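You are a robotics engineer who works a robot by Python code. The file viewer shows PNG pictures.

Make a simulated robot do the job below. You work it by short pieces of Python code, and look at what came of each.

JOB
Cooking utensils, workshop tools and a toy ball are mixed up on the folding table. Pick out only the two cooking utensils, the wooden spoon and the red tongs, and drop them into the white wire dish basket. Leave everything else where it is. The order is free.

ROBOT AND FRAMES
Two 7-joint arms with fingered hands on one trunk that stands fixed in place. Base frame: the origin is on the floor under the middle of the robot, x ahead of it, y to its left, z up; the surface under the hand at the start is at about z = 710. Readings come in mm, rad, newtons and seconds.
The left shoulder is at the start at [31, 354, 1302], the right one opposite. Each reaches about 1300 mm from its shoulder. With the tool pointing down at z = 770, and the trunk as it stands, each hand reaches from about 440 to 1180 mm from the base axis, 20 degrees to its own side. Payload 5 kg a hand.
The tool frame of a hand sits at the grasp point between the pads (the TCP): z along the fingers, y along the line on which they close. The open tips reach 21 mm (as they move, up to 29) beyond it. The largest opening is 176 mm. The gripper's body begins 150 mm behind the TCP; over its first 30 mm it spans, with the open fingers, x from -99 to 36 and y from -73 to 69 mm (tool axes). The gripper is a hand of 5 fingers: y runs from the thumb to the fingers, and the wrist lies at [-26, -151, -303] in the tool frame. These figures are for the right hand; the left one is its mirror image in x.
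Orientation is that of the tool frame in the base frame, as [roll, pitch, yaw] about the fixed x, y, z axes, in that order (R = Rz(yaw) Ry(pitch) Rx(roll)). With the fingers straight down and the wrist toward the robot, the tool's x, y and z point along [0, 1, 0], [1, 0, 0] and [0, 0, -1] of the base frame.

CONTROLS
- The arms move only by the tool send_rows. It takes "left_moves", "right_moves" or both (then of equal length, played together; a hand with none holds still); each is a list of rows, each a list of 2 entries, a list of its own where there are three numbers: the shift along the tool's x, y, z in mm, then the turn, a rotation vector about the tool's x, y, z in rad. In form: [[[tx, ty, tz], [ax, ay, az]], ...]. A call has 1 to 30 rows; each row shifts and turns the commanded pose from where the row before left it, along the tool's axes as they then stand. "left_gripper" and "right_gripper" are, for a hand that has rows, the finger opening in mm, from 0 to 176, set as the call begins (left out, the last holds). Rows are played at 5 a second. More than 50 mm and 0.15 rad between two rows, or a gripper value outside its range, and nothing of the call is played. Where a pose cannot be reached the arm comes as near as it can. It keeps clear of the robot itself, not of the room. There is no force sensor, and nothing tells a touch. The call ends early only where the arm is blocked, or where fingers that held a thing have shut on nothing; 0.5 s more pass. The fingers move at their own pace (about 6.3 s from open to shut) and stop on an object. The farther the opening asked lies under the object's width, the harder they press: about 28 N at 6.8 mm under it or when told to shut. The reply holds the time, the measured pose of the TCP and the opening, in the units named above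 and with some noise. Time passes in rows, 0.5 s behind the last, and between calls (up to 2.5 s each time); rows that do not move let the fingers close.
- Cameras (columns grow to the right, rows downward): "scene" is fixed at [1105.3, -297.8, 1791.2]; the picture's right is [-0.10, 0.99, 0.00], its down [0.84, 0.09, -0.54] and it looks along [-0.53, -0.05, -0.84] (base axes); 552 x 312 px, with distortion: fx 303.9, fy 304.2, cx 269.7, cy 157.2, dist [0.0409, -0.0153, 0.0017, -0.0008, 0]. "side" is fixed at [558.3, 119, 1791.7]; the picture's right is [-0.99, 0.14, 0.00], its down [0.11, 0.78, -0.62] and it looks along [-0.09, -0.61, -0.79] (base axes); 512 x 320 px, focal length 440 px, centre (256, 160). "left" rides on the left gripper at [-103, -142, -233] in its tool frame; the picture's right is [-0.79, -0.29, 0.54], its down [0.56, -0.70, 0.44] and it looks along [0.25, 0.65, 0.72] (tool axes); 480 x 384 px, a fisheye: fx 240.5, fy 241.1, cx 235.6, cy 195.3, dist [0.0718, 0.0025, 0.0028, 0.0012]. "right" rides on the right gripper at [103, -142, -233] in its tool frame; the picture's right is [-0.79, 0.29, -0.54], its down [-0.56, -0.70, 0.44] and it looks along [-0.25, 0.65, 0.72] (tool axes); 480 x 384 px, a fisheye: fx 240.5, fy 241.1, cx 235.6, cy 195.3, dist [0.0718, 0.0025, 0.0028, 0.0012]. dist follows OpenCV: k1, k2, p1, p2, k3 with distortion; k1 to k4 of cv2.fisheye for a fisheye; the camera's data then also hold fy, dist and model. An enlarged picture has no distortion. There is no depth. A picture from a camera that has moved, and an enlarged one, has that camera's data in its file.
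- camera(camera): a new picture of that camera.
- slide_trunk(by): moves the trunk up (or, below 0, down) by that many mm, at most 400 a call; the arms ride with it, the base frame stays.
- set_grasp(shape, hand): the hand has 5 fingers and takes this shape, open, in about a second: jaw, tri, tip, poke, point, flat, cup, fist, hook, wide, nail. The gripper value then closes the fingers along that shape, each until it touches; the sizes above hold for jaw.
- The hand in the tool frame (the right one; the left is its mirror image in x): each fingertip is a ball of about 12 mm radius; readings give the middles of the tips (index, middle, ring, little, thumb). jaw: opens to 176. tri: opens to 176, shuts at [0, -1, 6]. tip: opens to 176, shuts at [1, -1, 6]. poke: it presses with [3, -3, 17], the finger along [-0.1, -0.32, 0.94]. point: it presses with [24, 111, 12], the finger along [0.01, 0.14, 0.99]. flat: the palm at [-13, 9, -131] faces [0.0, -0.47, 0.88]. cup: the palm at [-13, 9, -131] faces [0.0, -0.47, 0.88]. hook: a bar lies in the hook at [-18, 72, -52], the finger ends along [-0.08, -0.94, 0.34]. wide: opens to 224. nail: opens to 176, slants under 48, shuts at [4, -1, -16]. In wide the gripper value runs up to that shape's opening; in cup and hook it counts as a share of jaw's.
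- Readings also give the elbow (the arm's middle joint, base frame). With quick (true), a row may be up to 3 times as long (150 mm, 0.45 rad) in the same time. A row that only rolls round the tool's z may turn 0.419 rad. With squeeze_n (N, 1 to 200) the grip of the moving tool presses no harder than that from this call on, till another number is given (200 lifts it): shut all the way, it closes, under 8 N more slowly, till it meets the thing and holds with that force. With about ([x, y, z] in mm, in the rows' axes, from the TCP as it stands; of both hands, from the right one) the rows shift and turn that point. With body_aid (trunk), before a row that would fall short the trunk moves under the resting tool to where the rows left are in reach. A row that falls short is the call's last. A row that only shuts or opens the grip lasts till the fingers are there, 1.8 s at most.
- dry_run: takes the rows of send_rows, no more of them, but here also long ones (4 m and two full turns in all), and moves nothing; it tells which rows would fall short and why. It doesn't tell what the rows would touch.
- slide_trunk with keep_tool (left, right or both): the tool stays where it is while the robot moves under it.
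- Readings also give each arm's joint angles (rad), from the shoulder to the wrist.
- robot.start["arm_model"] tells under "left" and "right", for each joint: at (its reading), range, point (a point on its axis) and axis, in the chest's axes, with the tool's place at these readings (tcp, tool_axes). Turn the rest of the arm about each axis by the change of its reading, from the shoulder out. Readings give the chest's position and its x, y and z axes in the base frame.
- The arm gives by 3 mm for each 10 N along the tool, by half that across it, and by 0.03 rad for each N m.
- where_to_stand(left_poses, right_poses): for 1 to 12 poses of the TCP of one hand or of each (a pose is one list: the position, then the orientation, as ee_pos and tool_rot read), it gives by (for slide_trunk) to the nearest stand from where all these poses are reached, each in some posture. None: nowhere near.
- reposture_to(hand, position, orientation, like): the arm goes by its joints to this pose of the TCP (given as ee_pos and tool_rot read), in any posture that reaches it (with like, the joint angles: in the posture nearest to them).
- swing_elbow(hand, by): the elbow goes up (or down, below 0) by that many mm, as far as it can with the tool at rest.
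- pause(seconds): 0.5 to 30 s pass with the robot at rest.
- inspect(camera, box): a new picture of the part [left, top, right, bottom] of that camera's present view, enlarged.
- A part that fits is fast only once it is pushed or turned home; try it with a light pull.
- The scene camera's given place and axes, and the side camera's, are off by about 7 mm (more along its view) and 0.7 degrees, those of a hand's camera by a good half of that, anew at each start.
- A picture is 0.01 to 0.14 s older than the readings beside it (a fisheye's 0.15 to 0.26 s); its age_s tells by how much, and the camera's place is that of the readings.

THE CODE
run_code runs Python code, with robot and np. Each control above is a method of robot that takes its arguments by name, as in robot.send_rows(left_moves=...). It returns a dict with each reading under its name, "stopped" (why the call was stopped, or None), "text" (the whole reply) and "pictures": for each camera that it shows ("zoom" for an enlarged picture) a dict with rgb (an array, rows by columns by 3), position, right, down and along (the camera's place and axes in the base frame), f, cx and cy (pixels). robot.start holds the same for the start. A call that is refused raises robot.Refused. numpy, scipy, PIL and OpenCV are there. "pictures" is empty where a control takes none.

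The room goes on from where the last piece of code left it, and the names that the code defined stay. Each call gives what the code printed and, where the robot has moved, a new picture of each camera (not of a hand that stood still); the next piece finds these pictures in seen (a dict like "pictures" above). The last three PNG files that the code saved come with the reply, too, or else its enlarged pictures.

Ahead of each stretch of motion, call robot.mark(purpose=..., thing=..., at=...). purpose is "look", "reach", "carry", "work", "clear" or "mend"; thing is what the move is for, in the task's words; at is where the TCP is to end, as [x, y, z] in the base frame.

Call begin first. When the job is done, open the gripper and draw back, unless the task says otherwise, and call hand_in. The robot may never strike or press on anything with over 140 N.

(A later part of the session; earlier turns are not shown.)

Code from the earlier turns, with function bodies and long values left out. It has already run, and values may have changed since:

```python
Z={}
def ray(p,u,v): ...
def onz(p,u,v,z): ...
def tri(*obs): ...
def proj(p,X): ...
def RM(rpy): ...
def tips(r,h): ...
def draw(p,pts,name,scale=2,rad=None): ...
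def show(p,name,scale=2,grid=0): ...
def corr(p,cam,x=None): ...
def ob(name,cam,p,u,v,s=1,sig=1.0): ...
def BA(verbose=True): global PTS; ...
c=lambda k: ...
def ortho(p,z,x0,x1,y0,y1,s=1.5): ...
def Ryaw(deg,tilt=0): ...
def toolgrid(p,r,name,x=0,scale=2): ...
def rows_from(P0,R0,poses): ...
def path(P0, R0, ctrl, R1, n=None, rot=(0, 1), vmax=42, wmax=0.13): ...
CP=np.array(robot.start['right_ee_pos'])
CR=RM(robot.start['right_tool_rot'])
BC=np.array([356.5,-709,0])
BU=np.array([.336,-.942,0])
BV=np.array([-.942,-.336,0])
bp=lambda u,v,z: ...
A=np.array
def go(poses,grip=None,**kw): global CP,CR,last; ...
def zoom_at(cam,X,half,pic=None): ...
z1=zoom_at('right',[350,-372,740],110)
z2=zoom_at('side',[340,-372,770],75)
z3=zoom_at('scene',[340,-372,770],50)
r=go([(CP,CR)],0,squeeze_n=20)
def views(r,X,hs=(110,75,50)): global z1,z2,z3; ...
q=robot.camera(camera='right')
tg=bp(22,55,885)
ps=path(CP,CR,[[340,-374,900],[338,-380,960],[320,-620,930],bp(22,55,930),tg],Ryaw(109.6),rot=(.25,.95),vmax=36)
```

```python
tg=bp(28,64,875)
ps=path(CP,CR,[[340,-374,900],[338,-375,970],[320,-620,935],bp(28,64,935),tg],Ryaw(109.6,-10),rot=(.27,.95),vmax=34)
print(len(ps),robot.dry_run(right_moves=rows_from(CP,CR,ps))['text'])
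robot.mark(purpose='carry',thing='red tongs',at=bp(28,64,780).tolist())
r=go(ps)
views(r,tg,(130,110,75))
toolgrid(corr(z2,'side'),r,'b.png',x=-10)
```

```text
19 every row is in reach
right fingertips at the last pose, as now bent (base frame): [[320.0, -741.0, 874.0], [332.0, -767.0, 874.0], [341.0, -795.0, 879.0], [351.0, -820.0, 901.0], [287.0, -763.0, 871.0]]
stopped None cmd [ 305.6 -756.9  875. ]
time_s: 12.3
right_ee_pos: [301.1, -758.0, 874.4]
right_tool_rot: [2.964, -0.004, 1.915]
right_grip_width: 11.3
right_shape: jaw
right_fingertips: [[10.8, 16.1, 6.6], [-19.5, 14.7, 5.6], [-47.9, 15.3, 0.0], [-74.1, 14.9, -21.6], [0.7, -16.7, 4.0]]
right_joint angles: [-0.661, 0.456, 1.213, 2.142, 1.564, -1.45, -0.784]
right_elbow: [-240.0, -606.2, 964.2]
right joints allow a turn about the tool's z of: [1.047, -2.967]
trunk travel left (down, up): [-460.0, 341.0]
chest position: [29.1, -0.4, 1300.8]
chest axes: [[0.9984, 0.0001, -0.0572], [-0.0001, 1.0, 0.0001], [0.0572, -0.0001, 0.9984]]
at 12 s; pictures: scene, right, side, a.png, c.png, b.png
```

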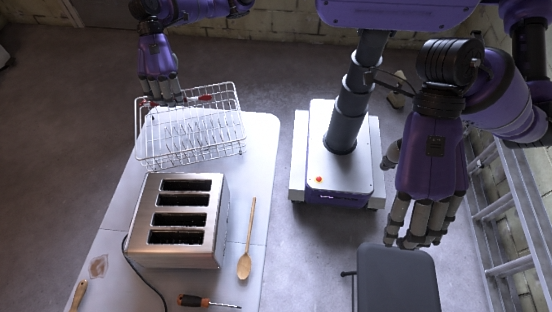

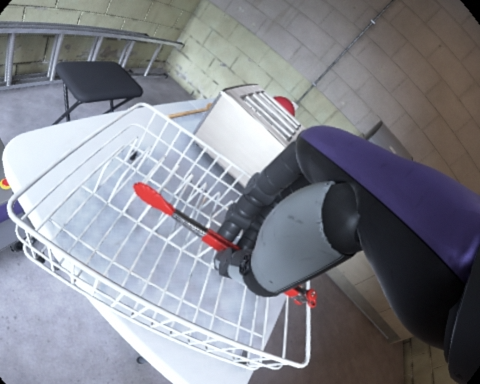

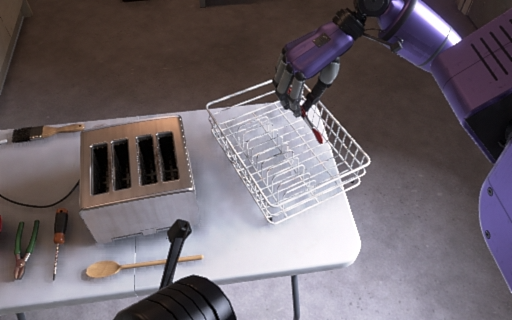

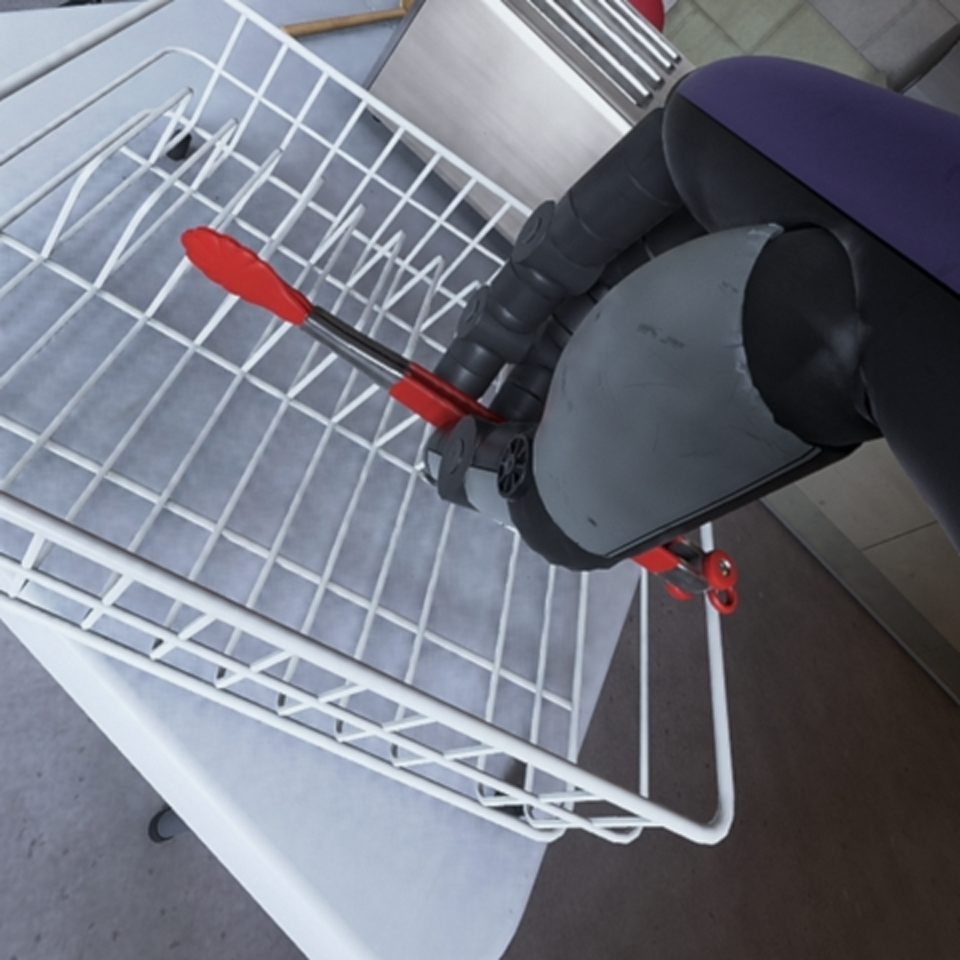

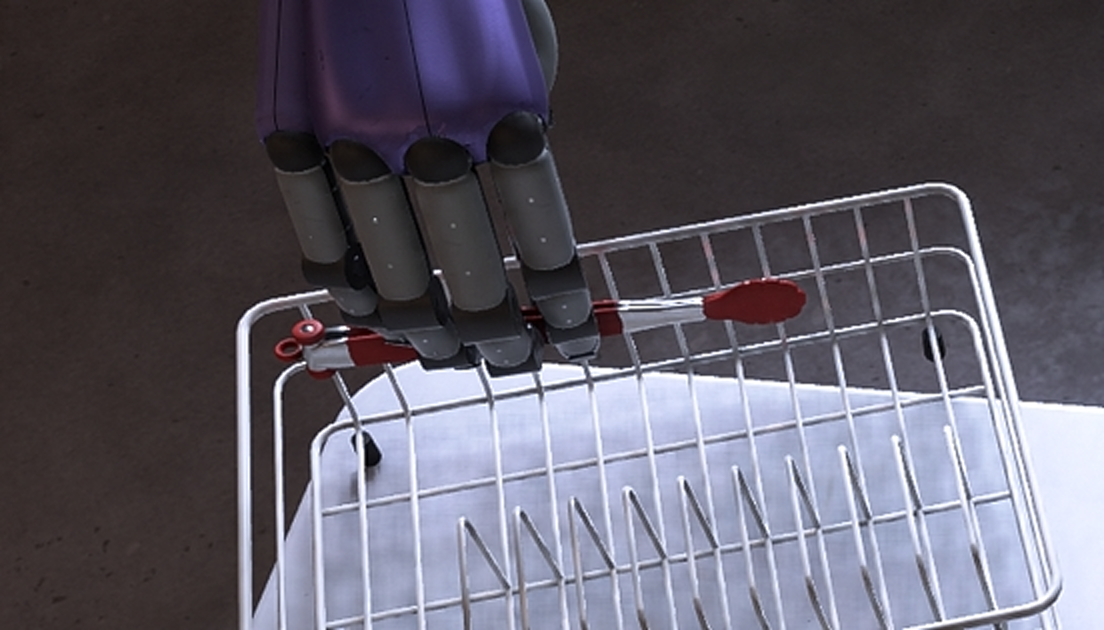

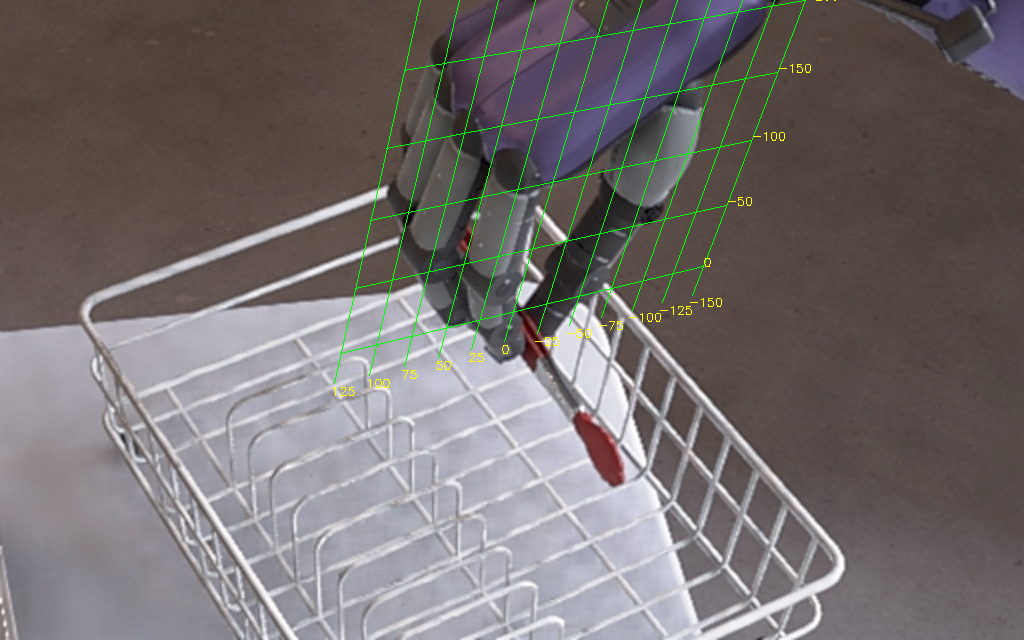

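```python
uv=lambda X:np.round([(X-BC)@BU,(X-BC)@BV,X[2]],1)
c1,c2,c3=corr(z1,'right'),corr(z2,'side'),corr(z3,'scene')
def t2(n,*o):
    X,e=tri(*[(p,(u+.5)/2-.5,(v+.5)/2-.5) for p,u,v in o]);print(n,X,e,'uvz',uv(X));return X
t2('ring',(c1,724,600),(c3,289,349))
t2('tip',(c1,182,238),(c3,806,296),(c2,620,482))
t2('floor end R',(c1,575,710),(c3,319,514),(c2,402,294))
t2('floor end L',(c3,987,389),(c2,690,615))
t2('rim BR',(c1,720,835),(c3,250,308))
t2('loop foot1',(c1,45,257),(c3,974,501))
t2('loop top last',(c2,360,360),(c3,463,520))
```

```text
ring [ 339.5 -894.7  872.8] [0.5, 0.5] uvz [169.2  78.4 872.8]
tip [ 266.2 -627.1  865.8] [2.5, 0.3, 2.4] uvz [-107.5   57.5  865.8]
floor end R [ 342.9 -929.7  731.3] [0.3, 3.2, 3.1] uvz [203.3  87.  731.3]
floor end L [ 247.8 -547.7  805.8] [22.1, 22.1] uvz [-188.5   48.2  805.8]
rim BR [ 280.8 -950.6  834.4] [0.9, 0.9] uvz [202.2 152.5 834.4]
loop foot1 [ 294.3 -543.3  730.7] [0.9, 0.9] uvz [-177.     2.9  730.7]
loop top last [ 395.  -801.2  807.3] [0.5, 0.5] uvz [ 99.8  -5.3 807.3]
at 12 s; pictures: none, as the robot has not moved
```

```python
tg=bp(32,70,799)
robot.mark(purpose='carry',thing='red tongs',at=tg.tolist())
r=go(path(CP,CR,[tg],Ryaw(110.5,-1),n=5))
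print(uv(A(r['right_ee_pos'])))
views(r,tg,(130,90,75))
```

```text
stopped None cmd [ 301.3 -762.7  799. ]
time_s: 14.2
right_ee_pos: [300.4, -762.1, 797.9]
right_tool_rot: [3.122, 0.001, 1.926]
right_grip_width: 11.1
right_shape: jaw
right_fingertips: [[11.1, 15.9, 5.6], [-18.6, 15.2, 5.0], [-47.9, 15.3, 0.0], [-74.1, 14.9, -21.6], [0.7, -16.7, 4.0]]
right_joint angles: [-0.681, 0.492, 1.061, 2.107, 1.395, -1.415, -0.773]
right_elbow: [-235.6, -618.4, 971.4]
right joints allow a turn about the tool's z of: [5.585, -2.967]
trunk travel left (down, up): [-460.0, 341.0]
chest position: [29.2, -0.5, 1300.8]
chest axes: [[0.9984, 0.0001, -0.0573], [-0.0001, 1.0, 0.0001], [0.0573, -0.0001, 0.9984]]
[ 31.2  70.7 797.9]
at 14 s; pictures: scene, right, side, a.png, b.png, c.png
```

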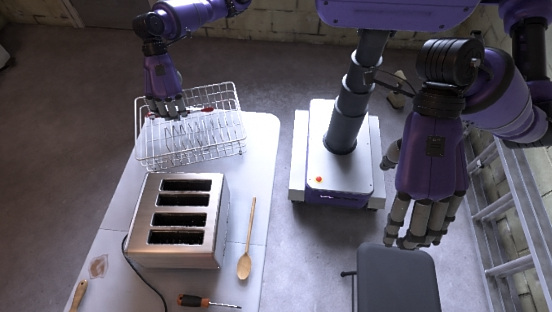

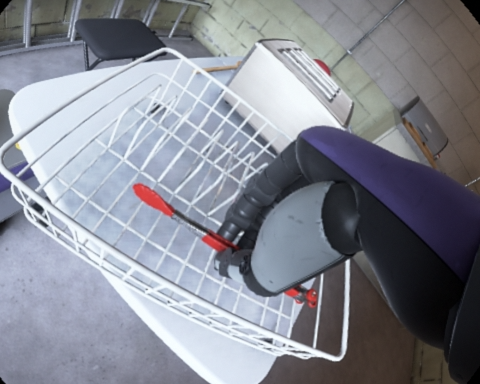

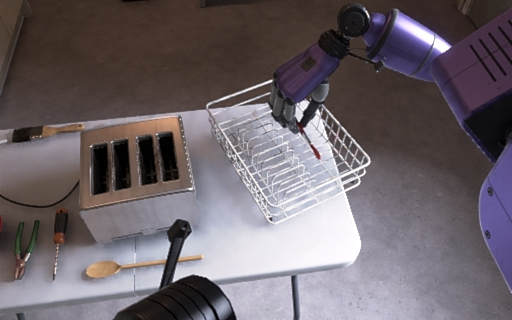

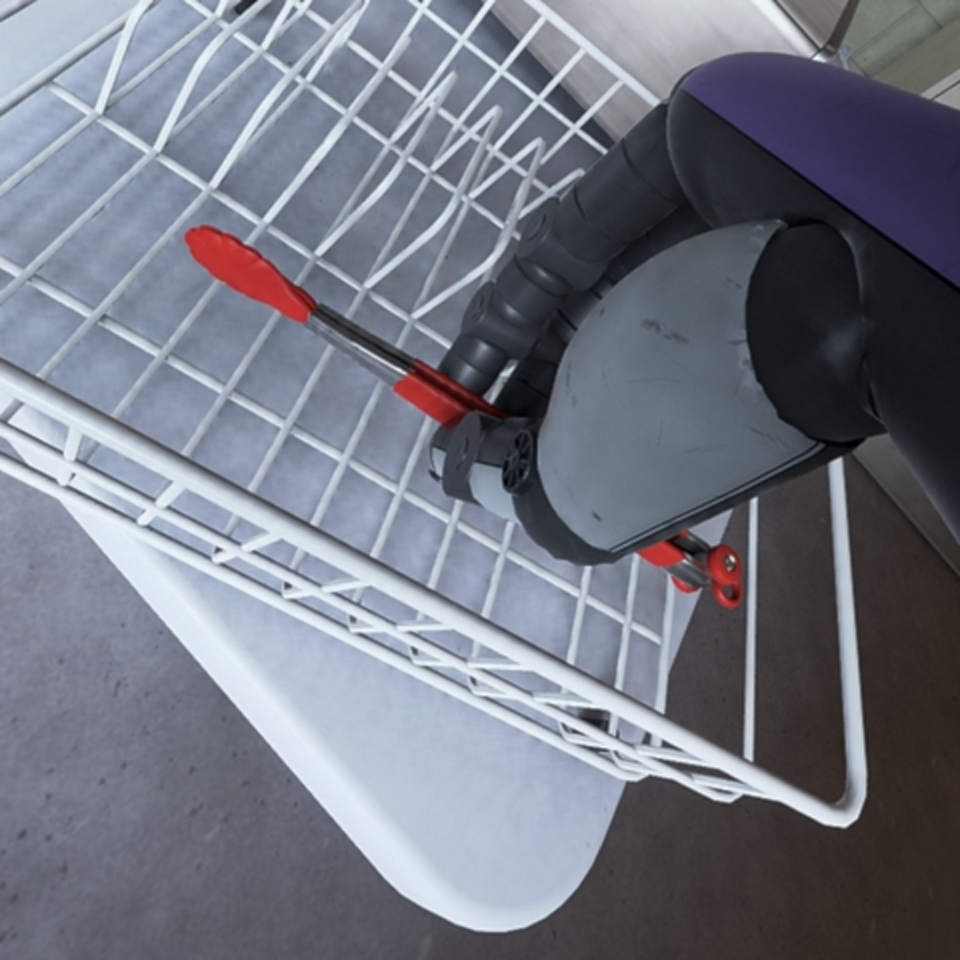

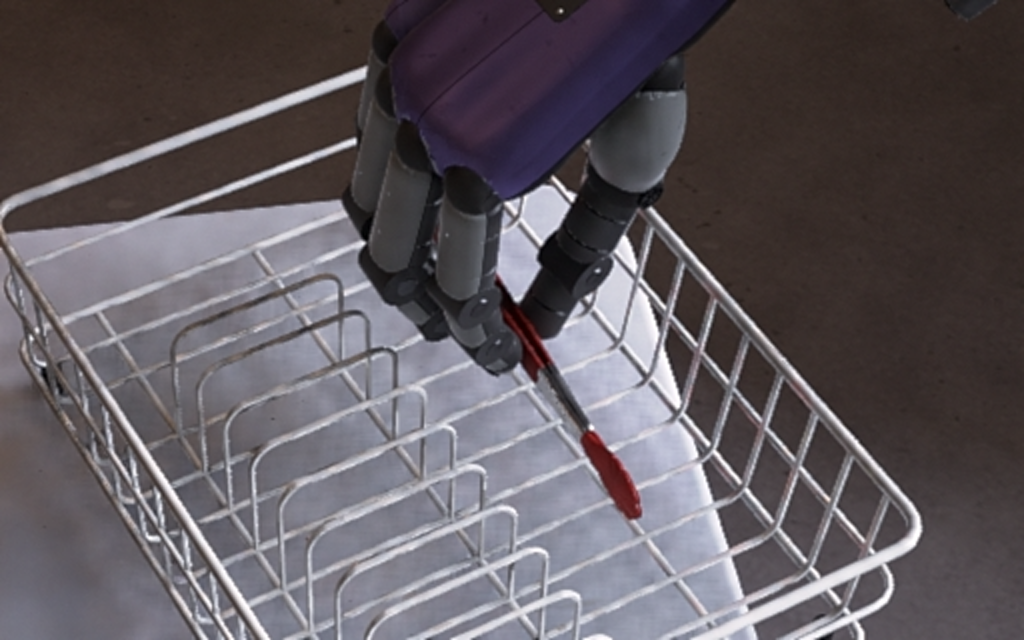

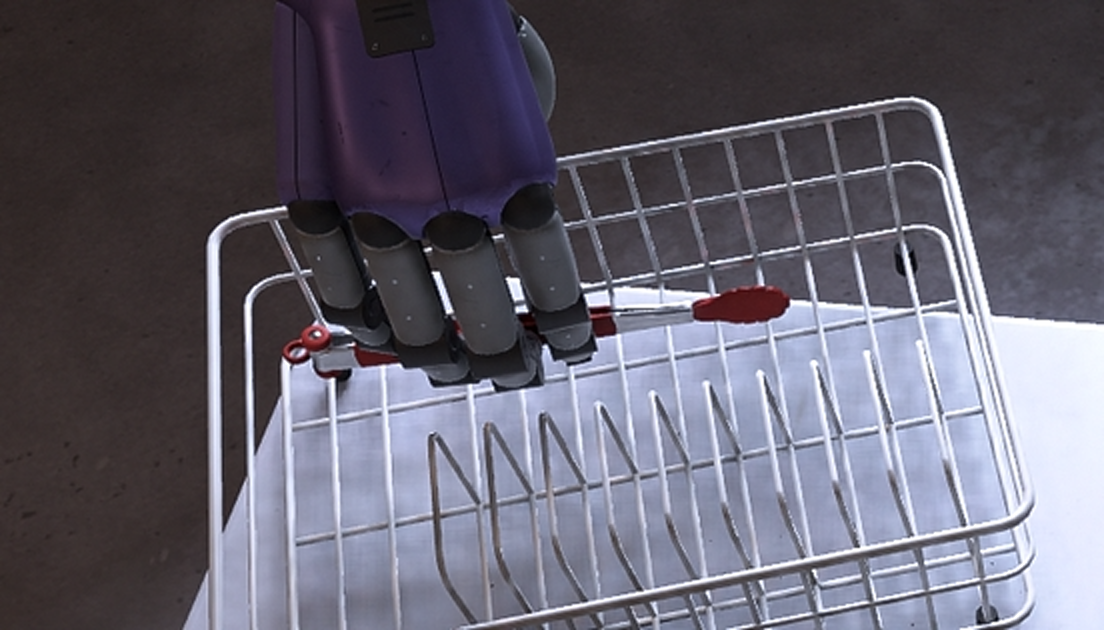

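```python
robot.mark(purpose='clear',thing='red tongs',at=CP.tolist())
r=go([(CP,CR)],60)
views(r,tg,(130,90,75))
```

```text
stopped None cmd [ 301.3 -762.7  799. ]
time_s: 16.2
right_ee_pos: [300.2, -762.5, 798.7]
right_tool_rot: [3.122, 0.001, 1.927]
right_grip_width: 58.3
right_shape: jaw
right_fingertips: [[10.4, 43.3, 6.4], [-18.2, 43.6, 6.3], [-47.8, 43.4, 0.1], [-74.7, 46.3, -20.5], [-0.3, -42.9, 5.1]]
right_joint angles: [-0.681, 0.492, 1.063, 2.107, 1.396, -1.415, -0.775]
right_elbow: [-235.6, -618.4, 971.4]
right joints allow a turn about the tool's z of: [5.585, -2.967]
trunk travel left (down, up): [-460.0, 341.0]
chest position: [29.1, -0.5, 1300.8]
chest axes: [[0.9984, 0.0001, -0.0572], [0.0, 1.0, 0.0001], [0.0572, -0.0001, 0.9984]]
at 16 s; pictures: scene, right, side, a.png, b.png, c.png
```

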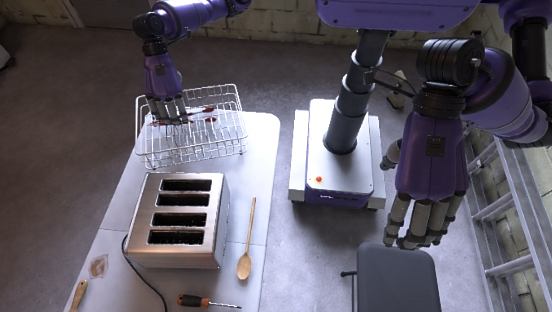

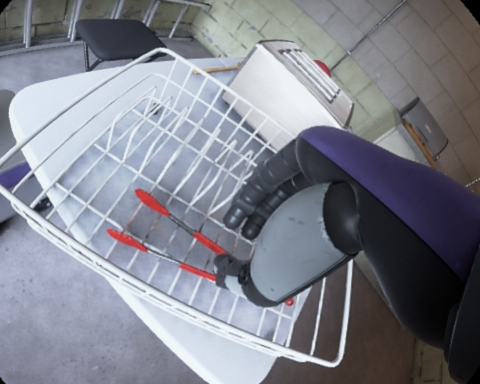

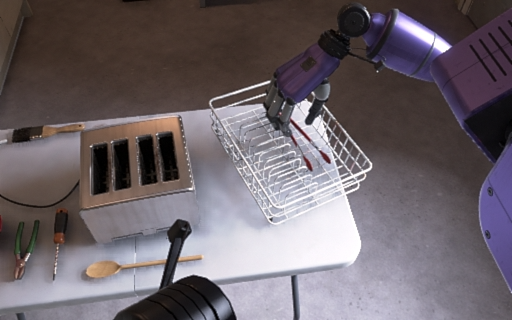

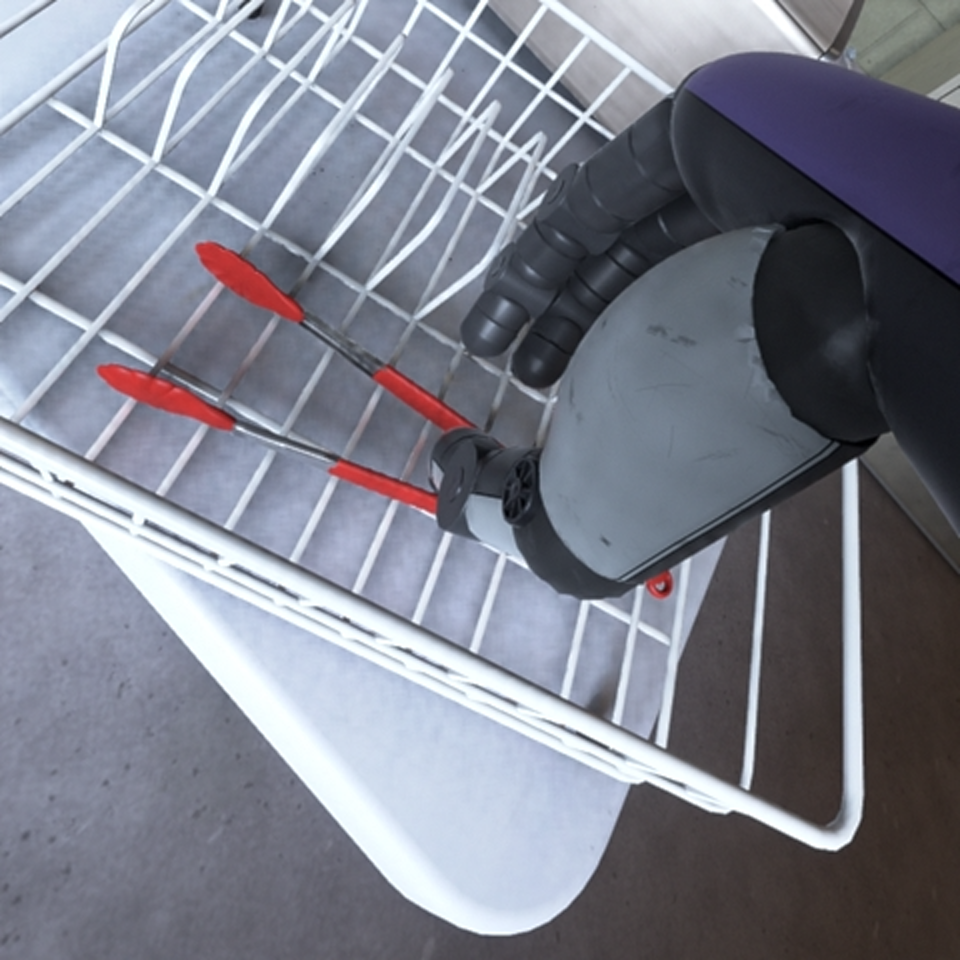

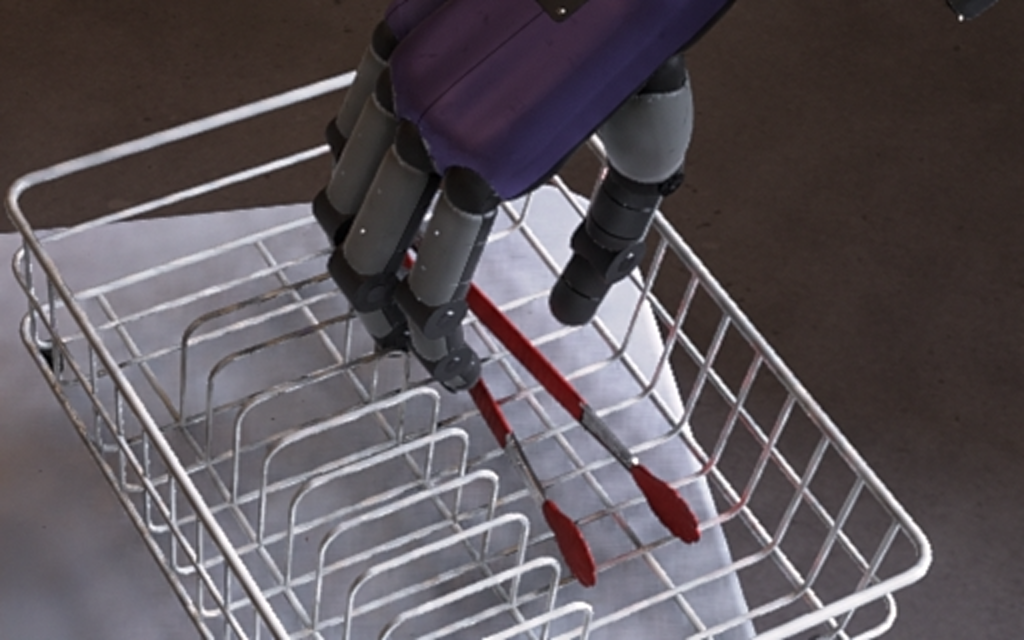

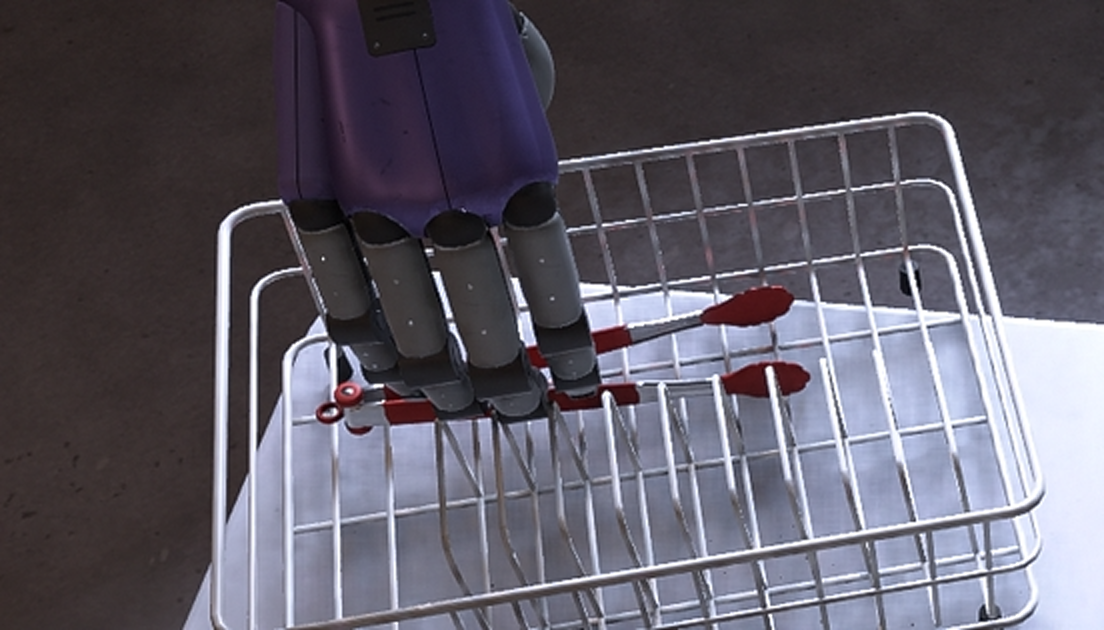

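```python
c1,c2,c3=corr(z1,'right'),corr(z2,'side'),corr(z3,'scene')
t2('rim BL before',(c2,913,537),(c3,930,105))
t2('rim BL now',(c2,923,565),(c3,940,120))
t2('rim BR before',(c1,850,820),(c3,221,226))
t2('rim BR now',(c1,845,843),(c3,231,216))
t2('ring',(c1,660,586),(c3,330,412))
t2('tipA',(c1,98,369),(c3,793,295),(c2,697,541))
t2('tipB',(c1,197,245),(c3,809,376),(c2,591,585))
za=robot.inspect(camera='side',box=[255,95,341,149])['pictures']['zoom'];show(za,'a.png')
zb=robot.inspect(camera='side',box=[290,150,386,210])['pictures']['zoom'];show(zb,'b.png')
zc=robot.inspect(camera='scene',box=[125,90,225,147])['pictures']['zoom'];show(zc,'c.png')
```

```text
rim BL before [ 149.2 -566.1  837.7] [0.2, 0.2] uvz [-204.3  147.3  837.7]
rim BL now [ 140.4 -563.7  817.2] [0.4, 0.4] uvz [-209.5  154.7  817.2]
rim BR before [ 281.9 -950.5  832.6] [1.0, 1.0] uvz [202.4 151.4 832.6]
rim BR now [ 273.3 -948.3  832.7] [0.2, 0.2] uvz [197.5 158.8 832.7]
ring [ 347.1 -893.7  754.4] [0.4, 0.4] uvz [170.8  70.9 754.4]
tipA [ 220.4 -648.2  741. ] [1.4, 0.7, 1.5] uvz [-103.   107.8  741. ]
tipB [ 283.5 -624.4  744.6] [1.9, 0.7, 1.4] uvz [-104.2   40.3  744.6]
at 16 s; pictures: a.png, b.png, c.png
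```

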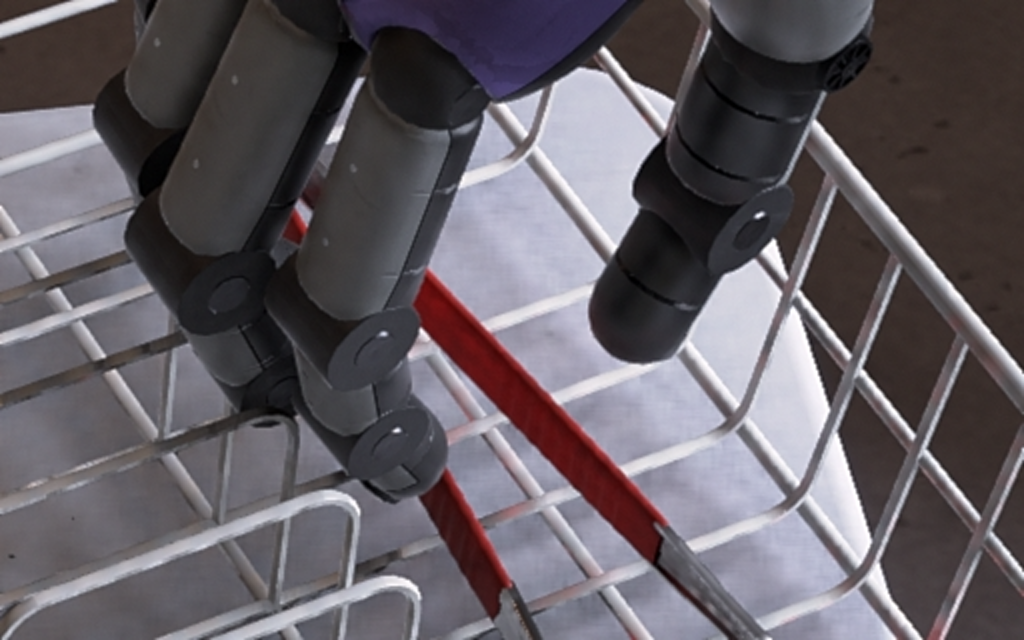

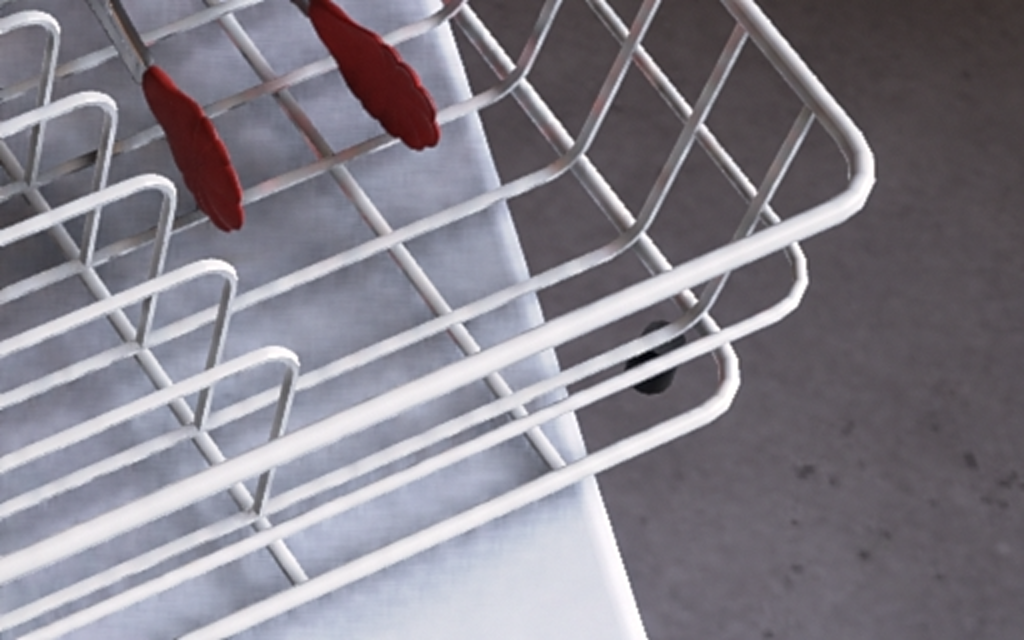

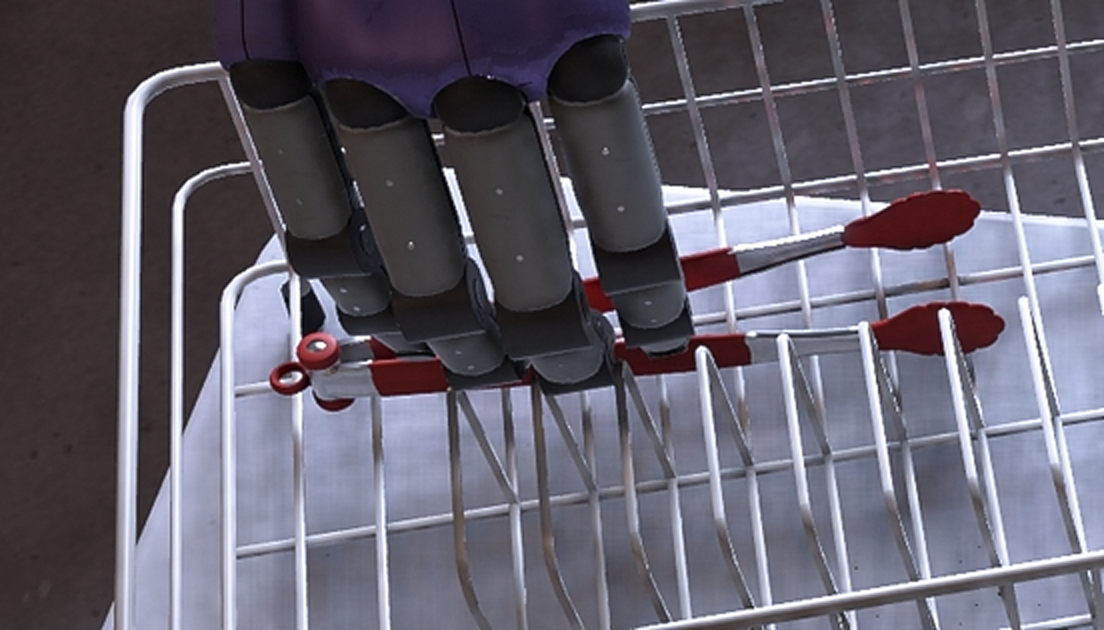

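```python
tg=A([335,-735,915.])
robot.mark(purpose='clear',thing='red tongs',at=tg.tolist())
r=go(path(CP,CR,[CP+[-3,-1,85],tg],Ryaw(115),rot=(.4,1),n=6))
robot.mark(purpose='reach',thing='wooden spoon',at=[803,-409,728])
r=robot.set_grasp(shape='nail',hand='right')
print('\n'.join(l for l in r['text'].split('\n') if not l.startswith('left')))
views(r,bp(0,0,830),(130,130,85))
```

```text
stopped None cmd [ 335. -735.  915.]
time_s: 17.9
right_ee_pos: [331.6, -736.1, 915.5]
right_tool_rot: [-3.136, 0.001, 2.008]
right_grip_width: 60.1
right_shape: jaw
right_fingertips: [[10.4, 43.3, 6.4], [-20.0, 41.9, 6.8], [-47.8, 43.4, 0.1], [-74.7, 46.3, -20.5], [-1.0, -43.7, 5.8]]
right_joint angles: [-0.663, 0.67, 1.155, 2.204, 1.506, -1.546, -0.588]
right_elbow: [-200.0, -691.1, 1009.9]
right joints allow a turn about the tool's z of: [0.873, -2.618]
trunk travel left (down, up): [-460.0, 341.0]
chest position: [29.2, -0.5, 1300.8]
chest axes: [[0.9984, 0.0, -0.0573], [0.0, 1.0, 0.0002], [0.0573, -0.0002, 0.9984]]
time_s: 18.8
right_ee_pos: [332.9, -735.8, 916.0]
right_tool_rot: [-3.139, 0.004, 2.008]
right_grip_width: 166.6
right_shape: nail
right_fingertips: [[-0.3, 94.5, 6.0], [-16.3, -7.6, -78.3], [-43.6, -13.2, -89.0], [-63.6, -14.3, -101.8], [0.4, -101.4, 3.8]]
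right_joint angles: [-0.661, 0.667, 1.159, 2.208, 1.506, -1.543, -0.588]
right_elbow: [-199.6, -684.9, 1007.4]
trunk travel left (down, up): [-460.0, 341.0]
chest position: [29.2, -0.5, 1300.8]
chest axes: [[0.9984, 0.0, -0.0572], [0.0, 1.0, 0.0001], [0.0572, -0.0001, 0.9984]]
at 19 s; pictures: scene, right, side, a.png, b.png, c.png
```

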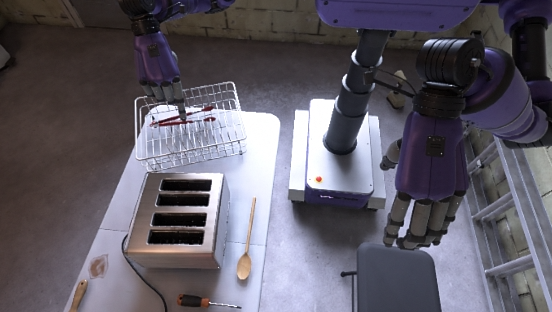

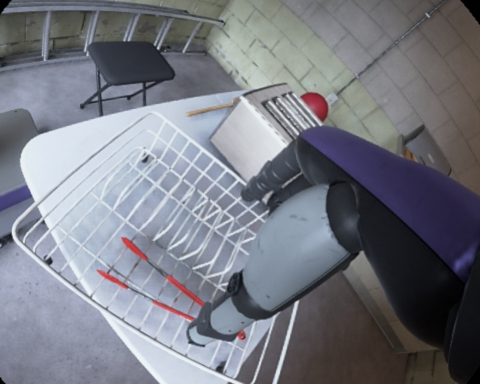

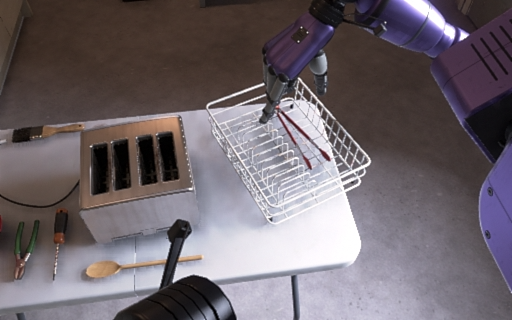

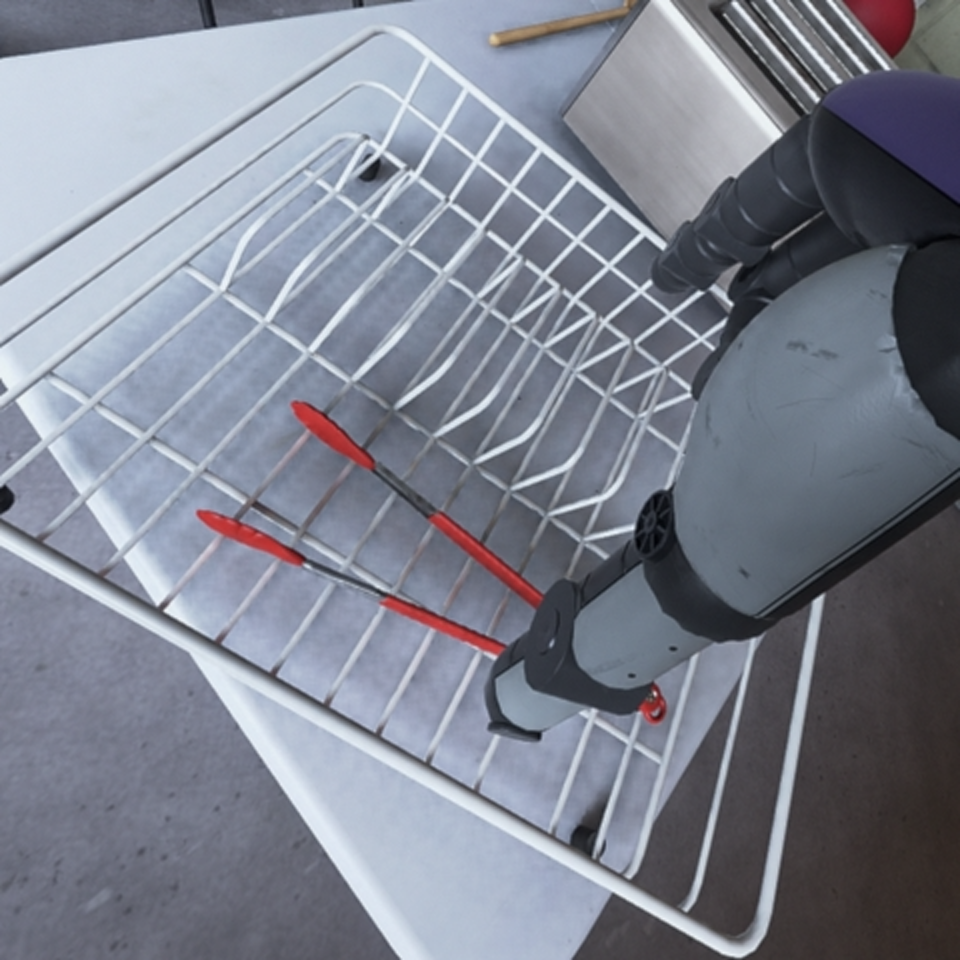

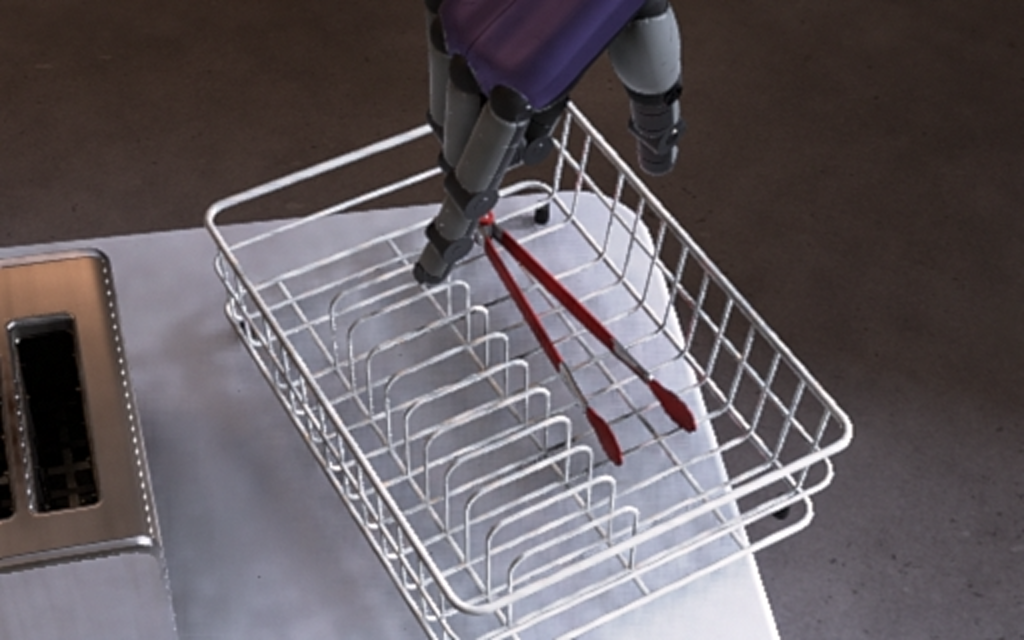

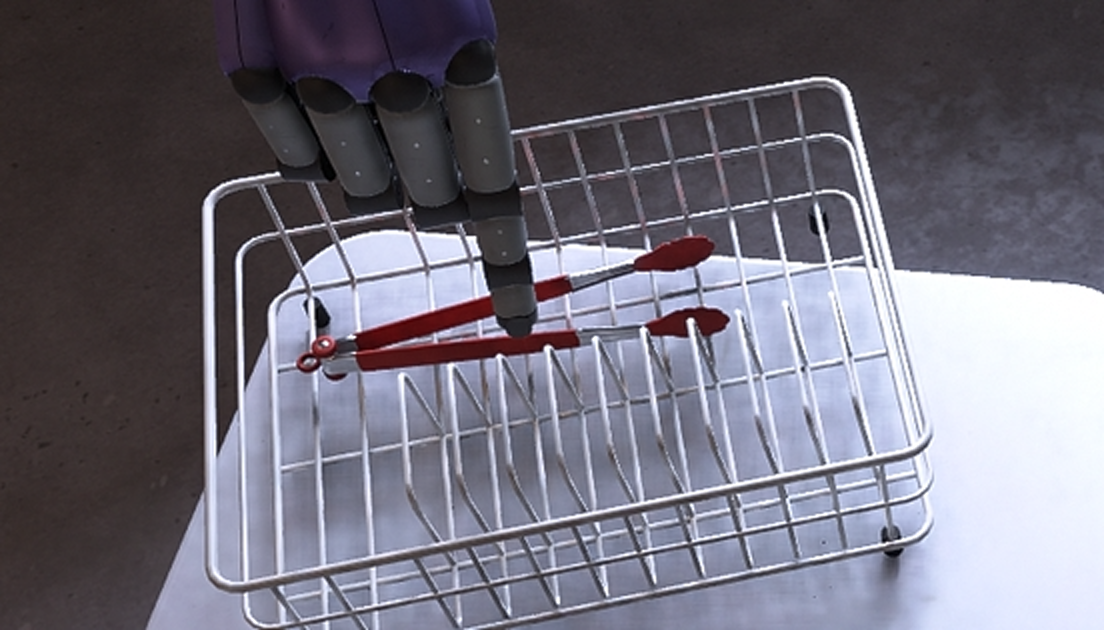

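```python
tg=A([803,-400,795.])
ps=path(CP,CR,[[450,-470,975],[640,-340,975],[803,-375,965],tg],Ryaw(180),rot=(0,.75),n=25)
for i,(P,R) in enumerate(ps):print(i,P.round(),(P+R@[0,-max(75,116-2.2*i),15]).round())
d=robot.dry_run(right_moves=rows_from(CP,CR,ps))['text'];print(d)
```

```text
0 [ 339. -727.  917.] [ 234. -778.  902.]
1 [ 346. -710.  920.] [ 246. -764.  905.]
2 [ 358. -686.  926.] [ 263. -744.  911.]
3 [ 373. -658.  931.] [ 284. -721.  916.]
4 [ 389. -630.  937.] [ 306. -698.  922.]
5 [ 406. -604.  942.] [ 330. -676.  927.]
6 [ 425. -578.  946.] [ 355. -653.  931.]
7 [ 445. -552.  950.] [ 381. -630.  935.]
8 [ 466. -528.  954.] [ 409. -609.  939.]
9 [ 488. -505.  957.] [ 438. -587.  942.]
10 [ 512. -483.  959.] [ 468. -566.  944.]
11 [ 537. -463.  961.] [ 500. -547.  946.]
12 [ 563. -444.  961.] [ 533. -528.  946.]
13 [ 590. -427.  960.] [ 566. -511.  945.]
14 [ 619. -412.  958.] [ 601. -496.  943.]
15 [ 648. -400.  954.] [ 637. -482.  939.]
16 [ 679. -390.  947.] [ 672. -471.  932.]
17 [ 708. -384.  937.] [ 708. -463.  922.]
18 [ 737. -381.  923.] [ 737. -458.  908.]
19 [ 763. -382.  903.] [ 763. -457.  888.]
20 [ 782. -386.  878.] [ 782. -461.  863.]
21 [ 795. -391.  849.] [ 795. -466.  834.]
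22 [ 801. -396.  822.] [ 801. -471.  807.]
23 [ 803. -399.  804.] [ 803. -474.  789.]
24 [ 803. -400.  795.] [ 803. -475.  780.]
every row is in reach
right fingertips at the last pose, as now bent (base frame): [[801.0, -306.0, 789.0], [817.0, -408.0, 878.0], [845.0, -414.0, 892.0], [864.0, -416.0, 904.0], [801.0, -503.0, 793.0]]
at 21 s; pictures: scene, side
```

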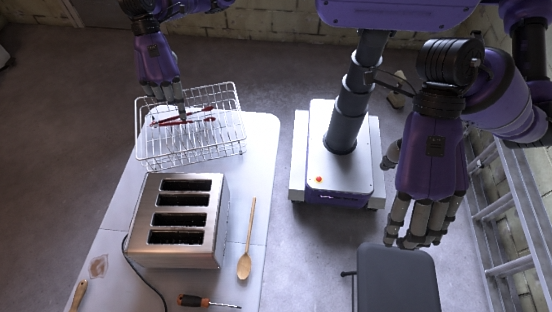

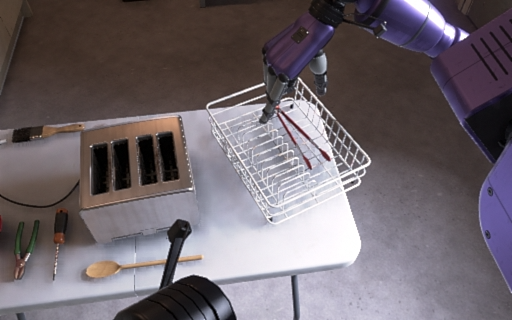

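```python
tg=A([805,-396,790.])
ps=path(CP,CR,[[450,-470,975],[640,-340,975],[805,-372,965],tg],Ryaw(180),rot=(0,.75),n=25)
robot.mark(purpose='reach',thing='wooden spoon',at=[805,-409,720])
r=go(ps,24)
views(r,[803,-420,780],(130,100,75))
print(tips(r,'right'))
```

```text
stopped None cmd [ 805. -396.  790.]
time_s: 27.8
right_ee_pos: [804.5, -397.1, 791.4]
right_tool_rot: [3.141, -0.003, 3.139]
right_grip_width: 24.1
right_shape: nail
right_fingertips: [[6.9, 24.4, -13.9], [-18.4, -6.7, -82.2], [-44.9, -13.3, -95.6], [-63.8, -15.9, -108.1], [2.8, -26.3, -16.9]]
right_joint angles: [0.873, 0.607, -0.572, 1.213, 1.452, -1.583, -1.281]
right_elbow: [360.4, -626.0, 1044.6]
right joints allow a turn about the tool's z of: [3.491, -1.745]
trunk travel left (down, up): [-460.0, 341.0]
chest position: [29.5, 0.4, 1302.2]
chest axes: [[0.9984, 0.0, -0.0573], [0.0, 1.0, 0.0001], [0.0573, -0.0001, 0.9984]]
[[ 797.705 -372.691  805.335]
 [ 823.129 -403.897  873.54 ]
 [ 849.652 -410.574  886.857]
 [ 868.582 -413.23   899.299]
 [ 801.682 -423.403  808.293]]
at 28 s; pictures: scene, right, side, a.png, b.png, c.png
```

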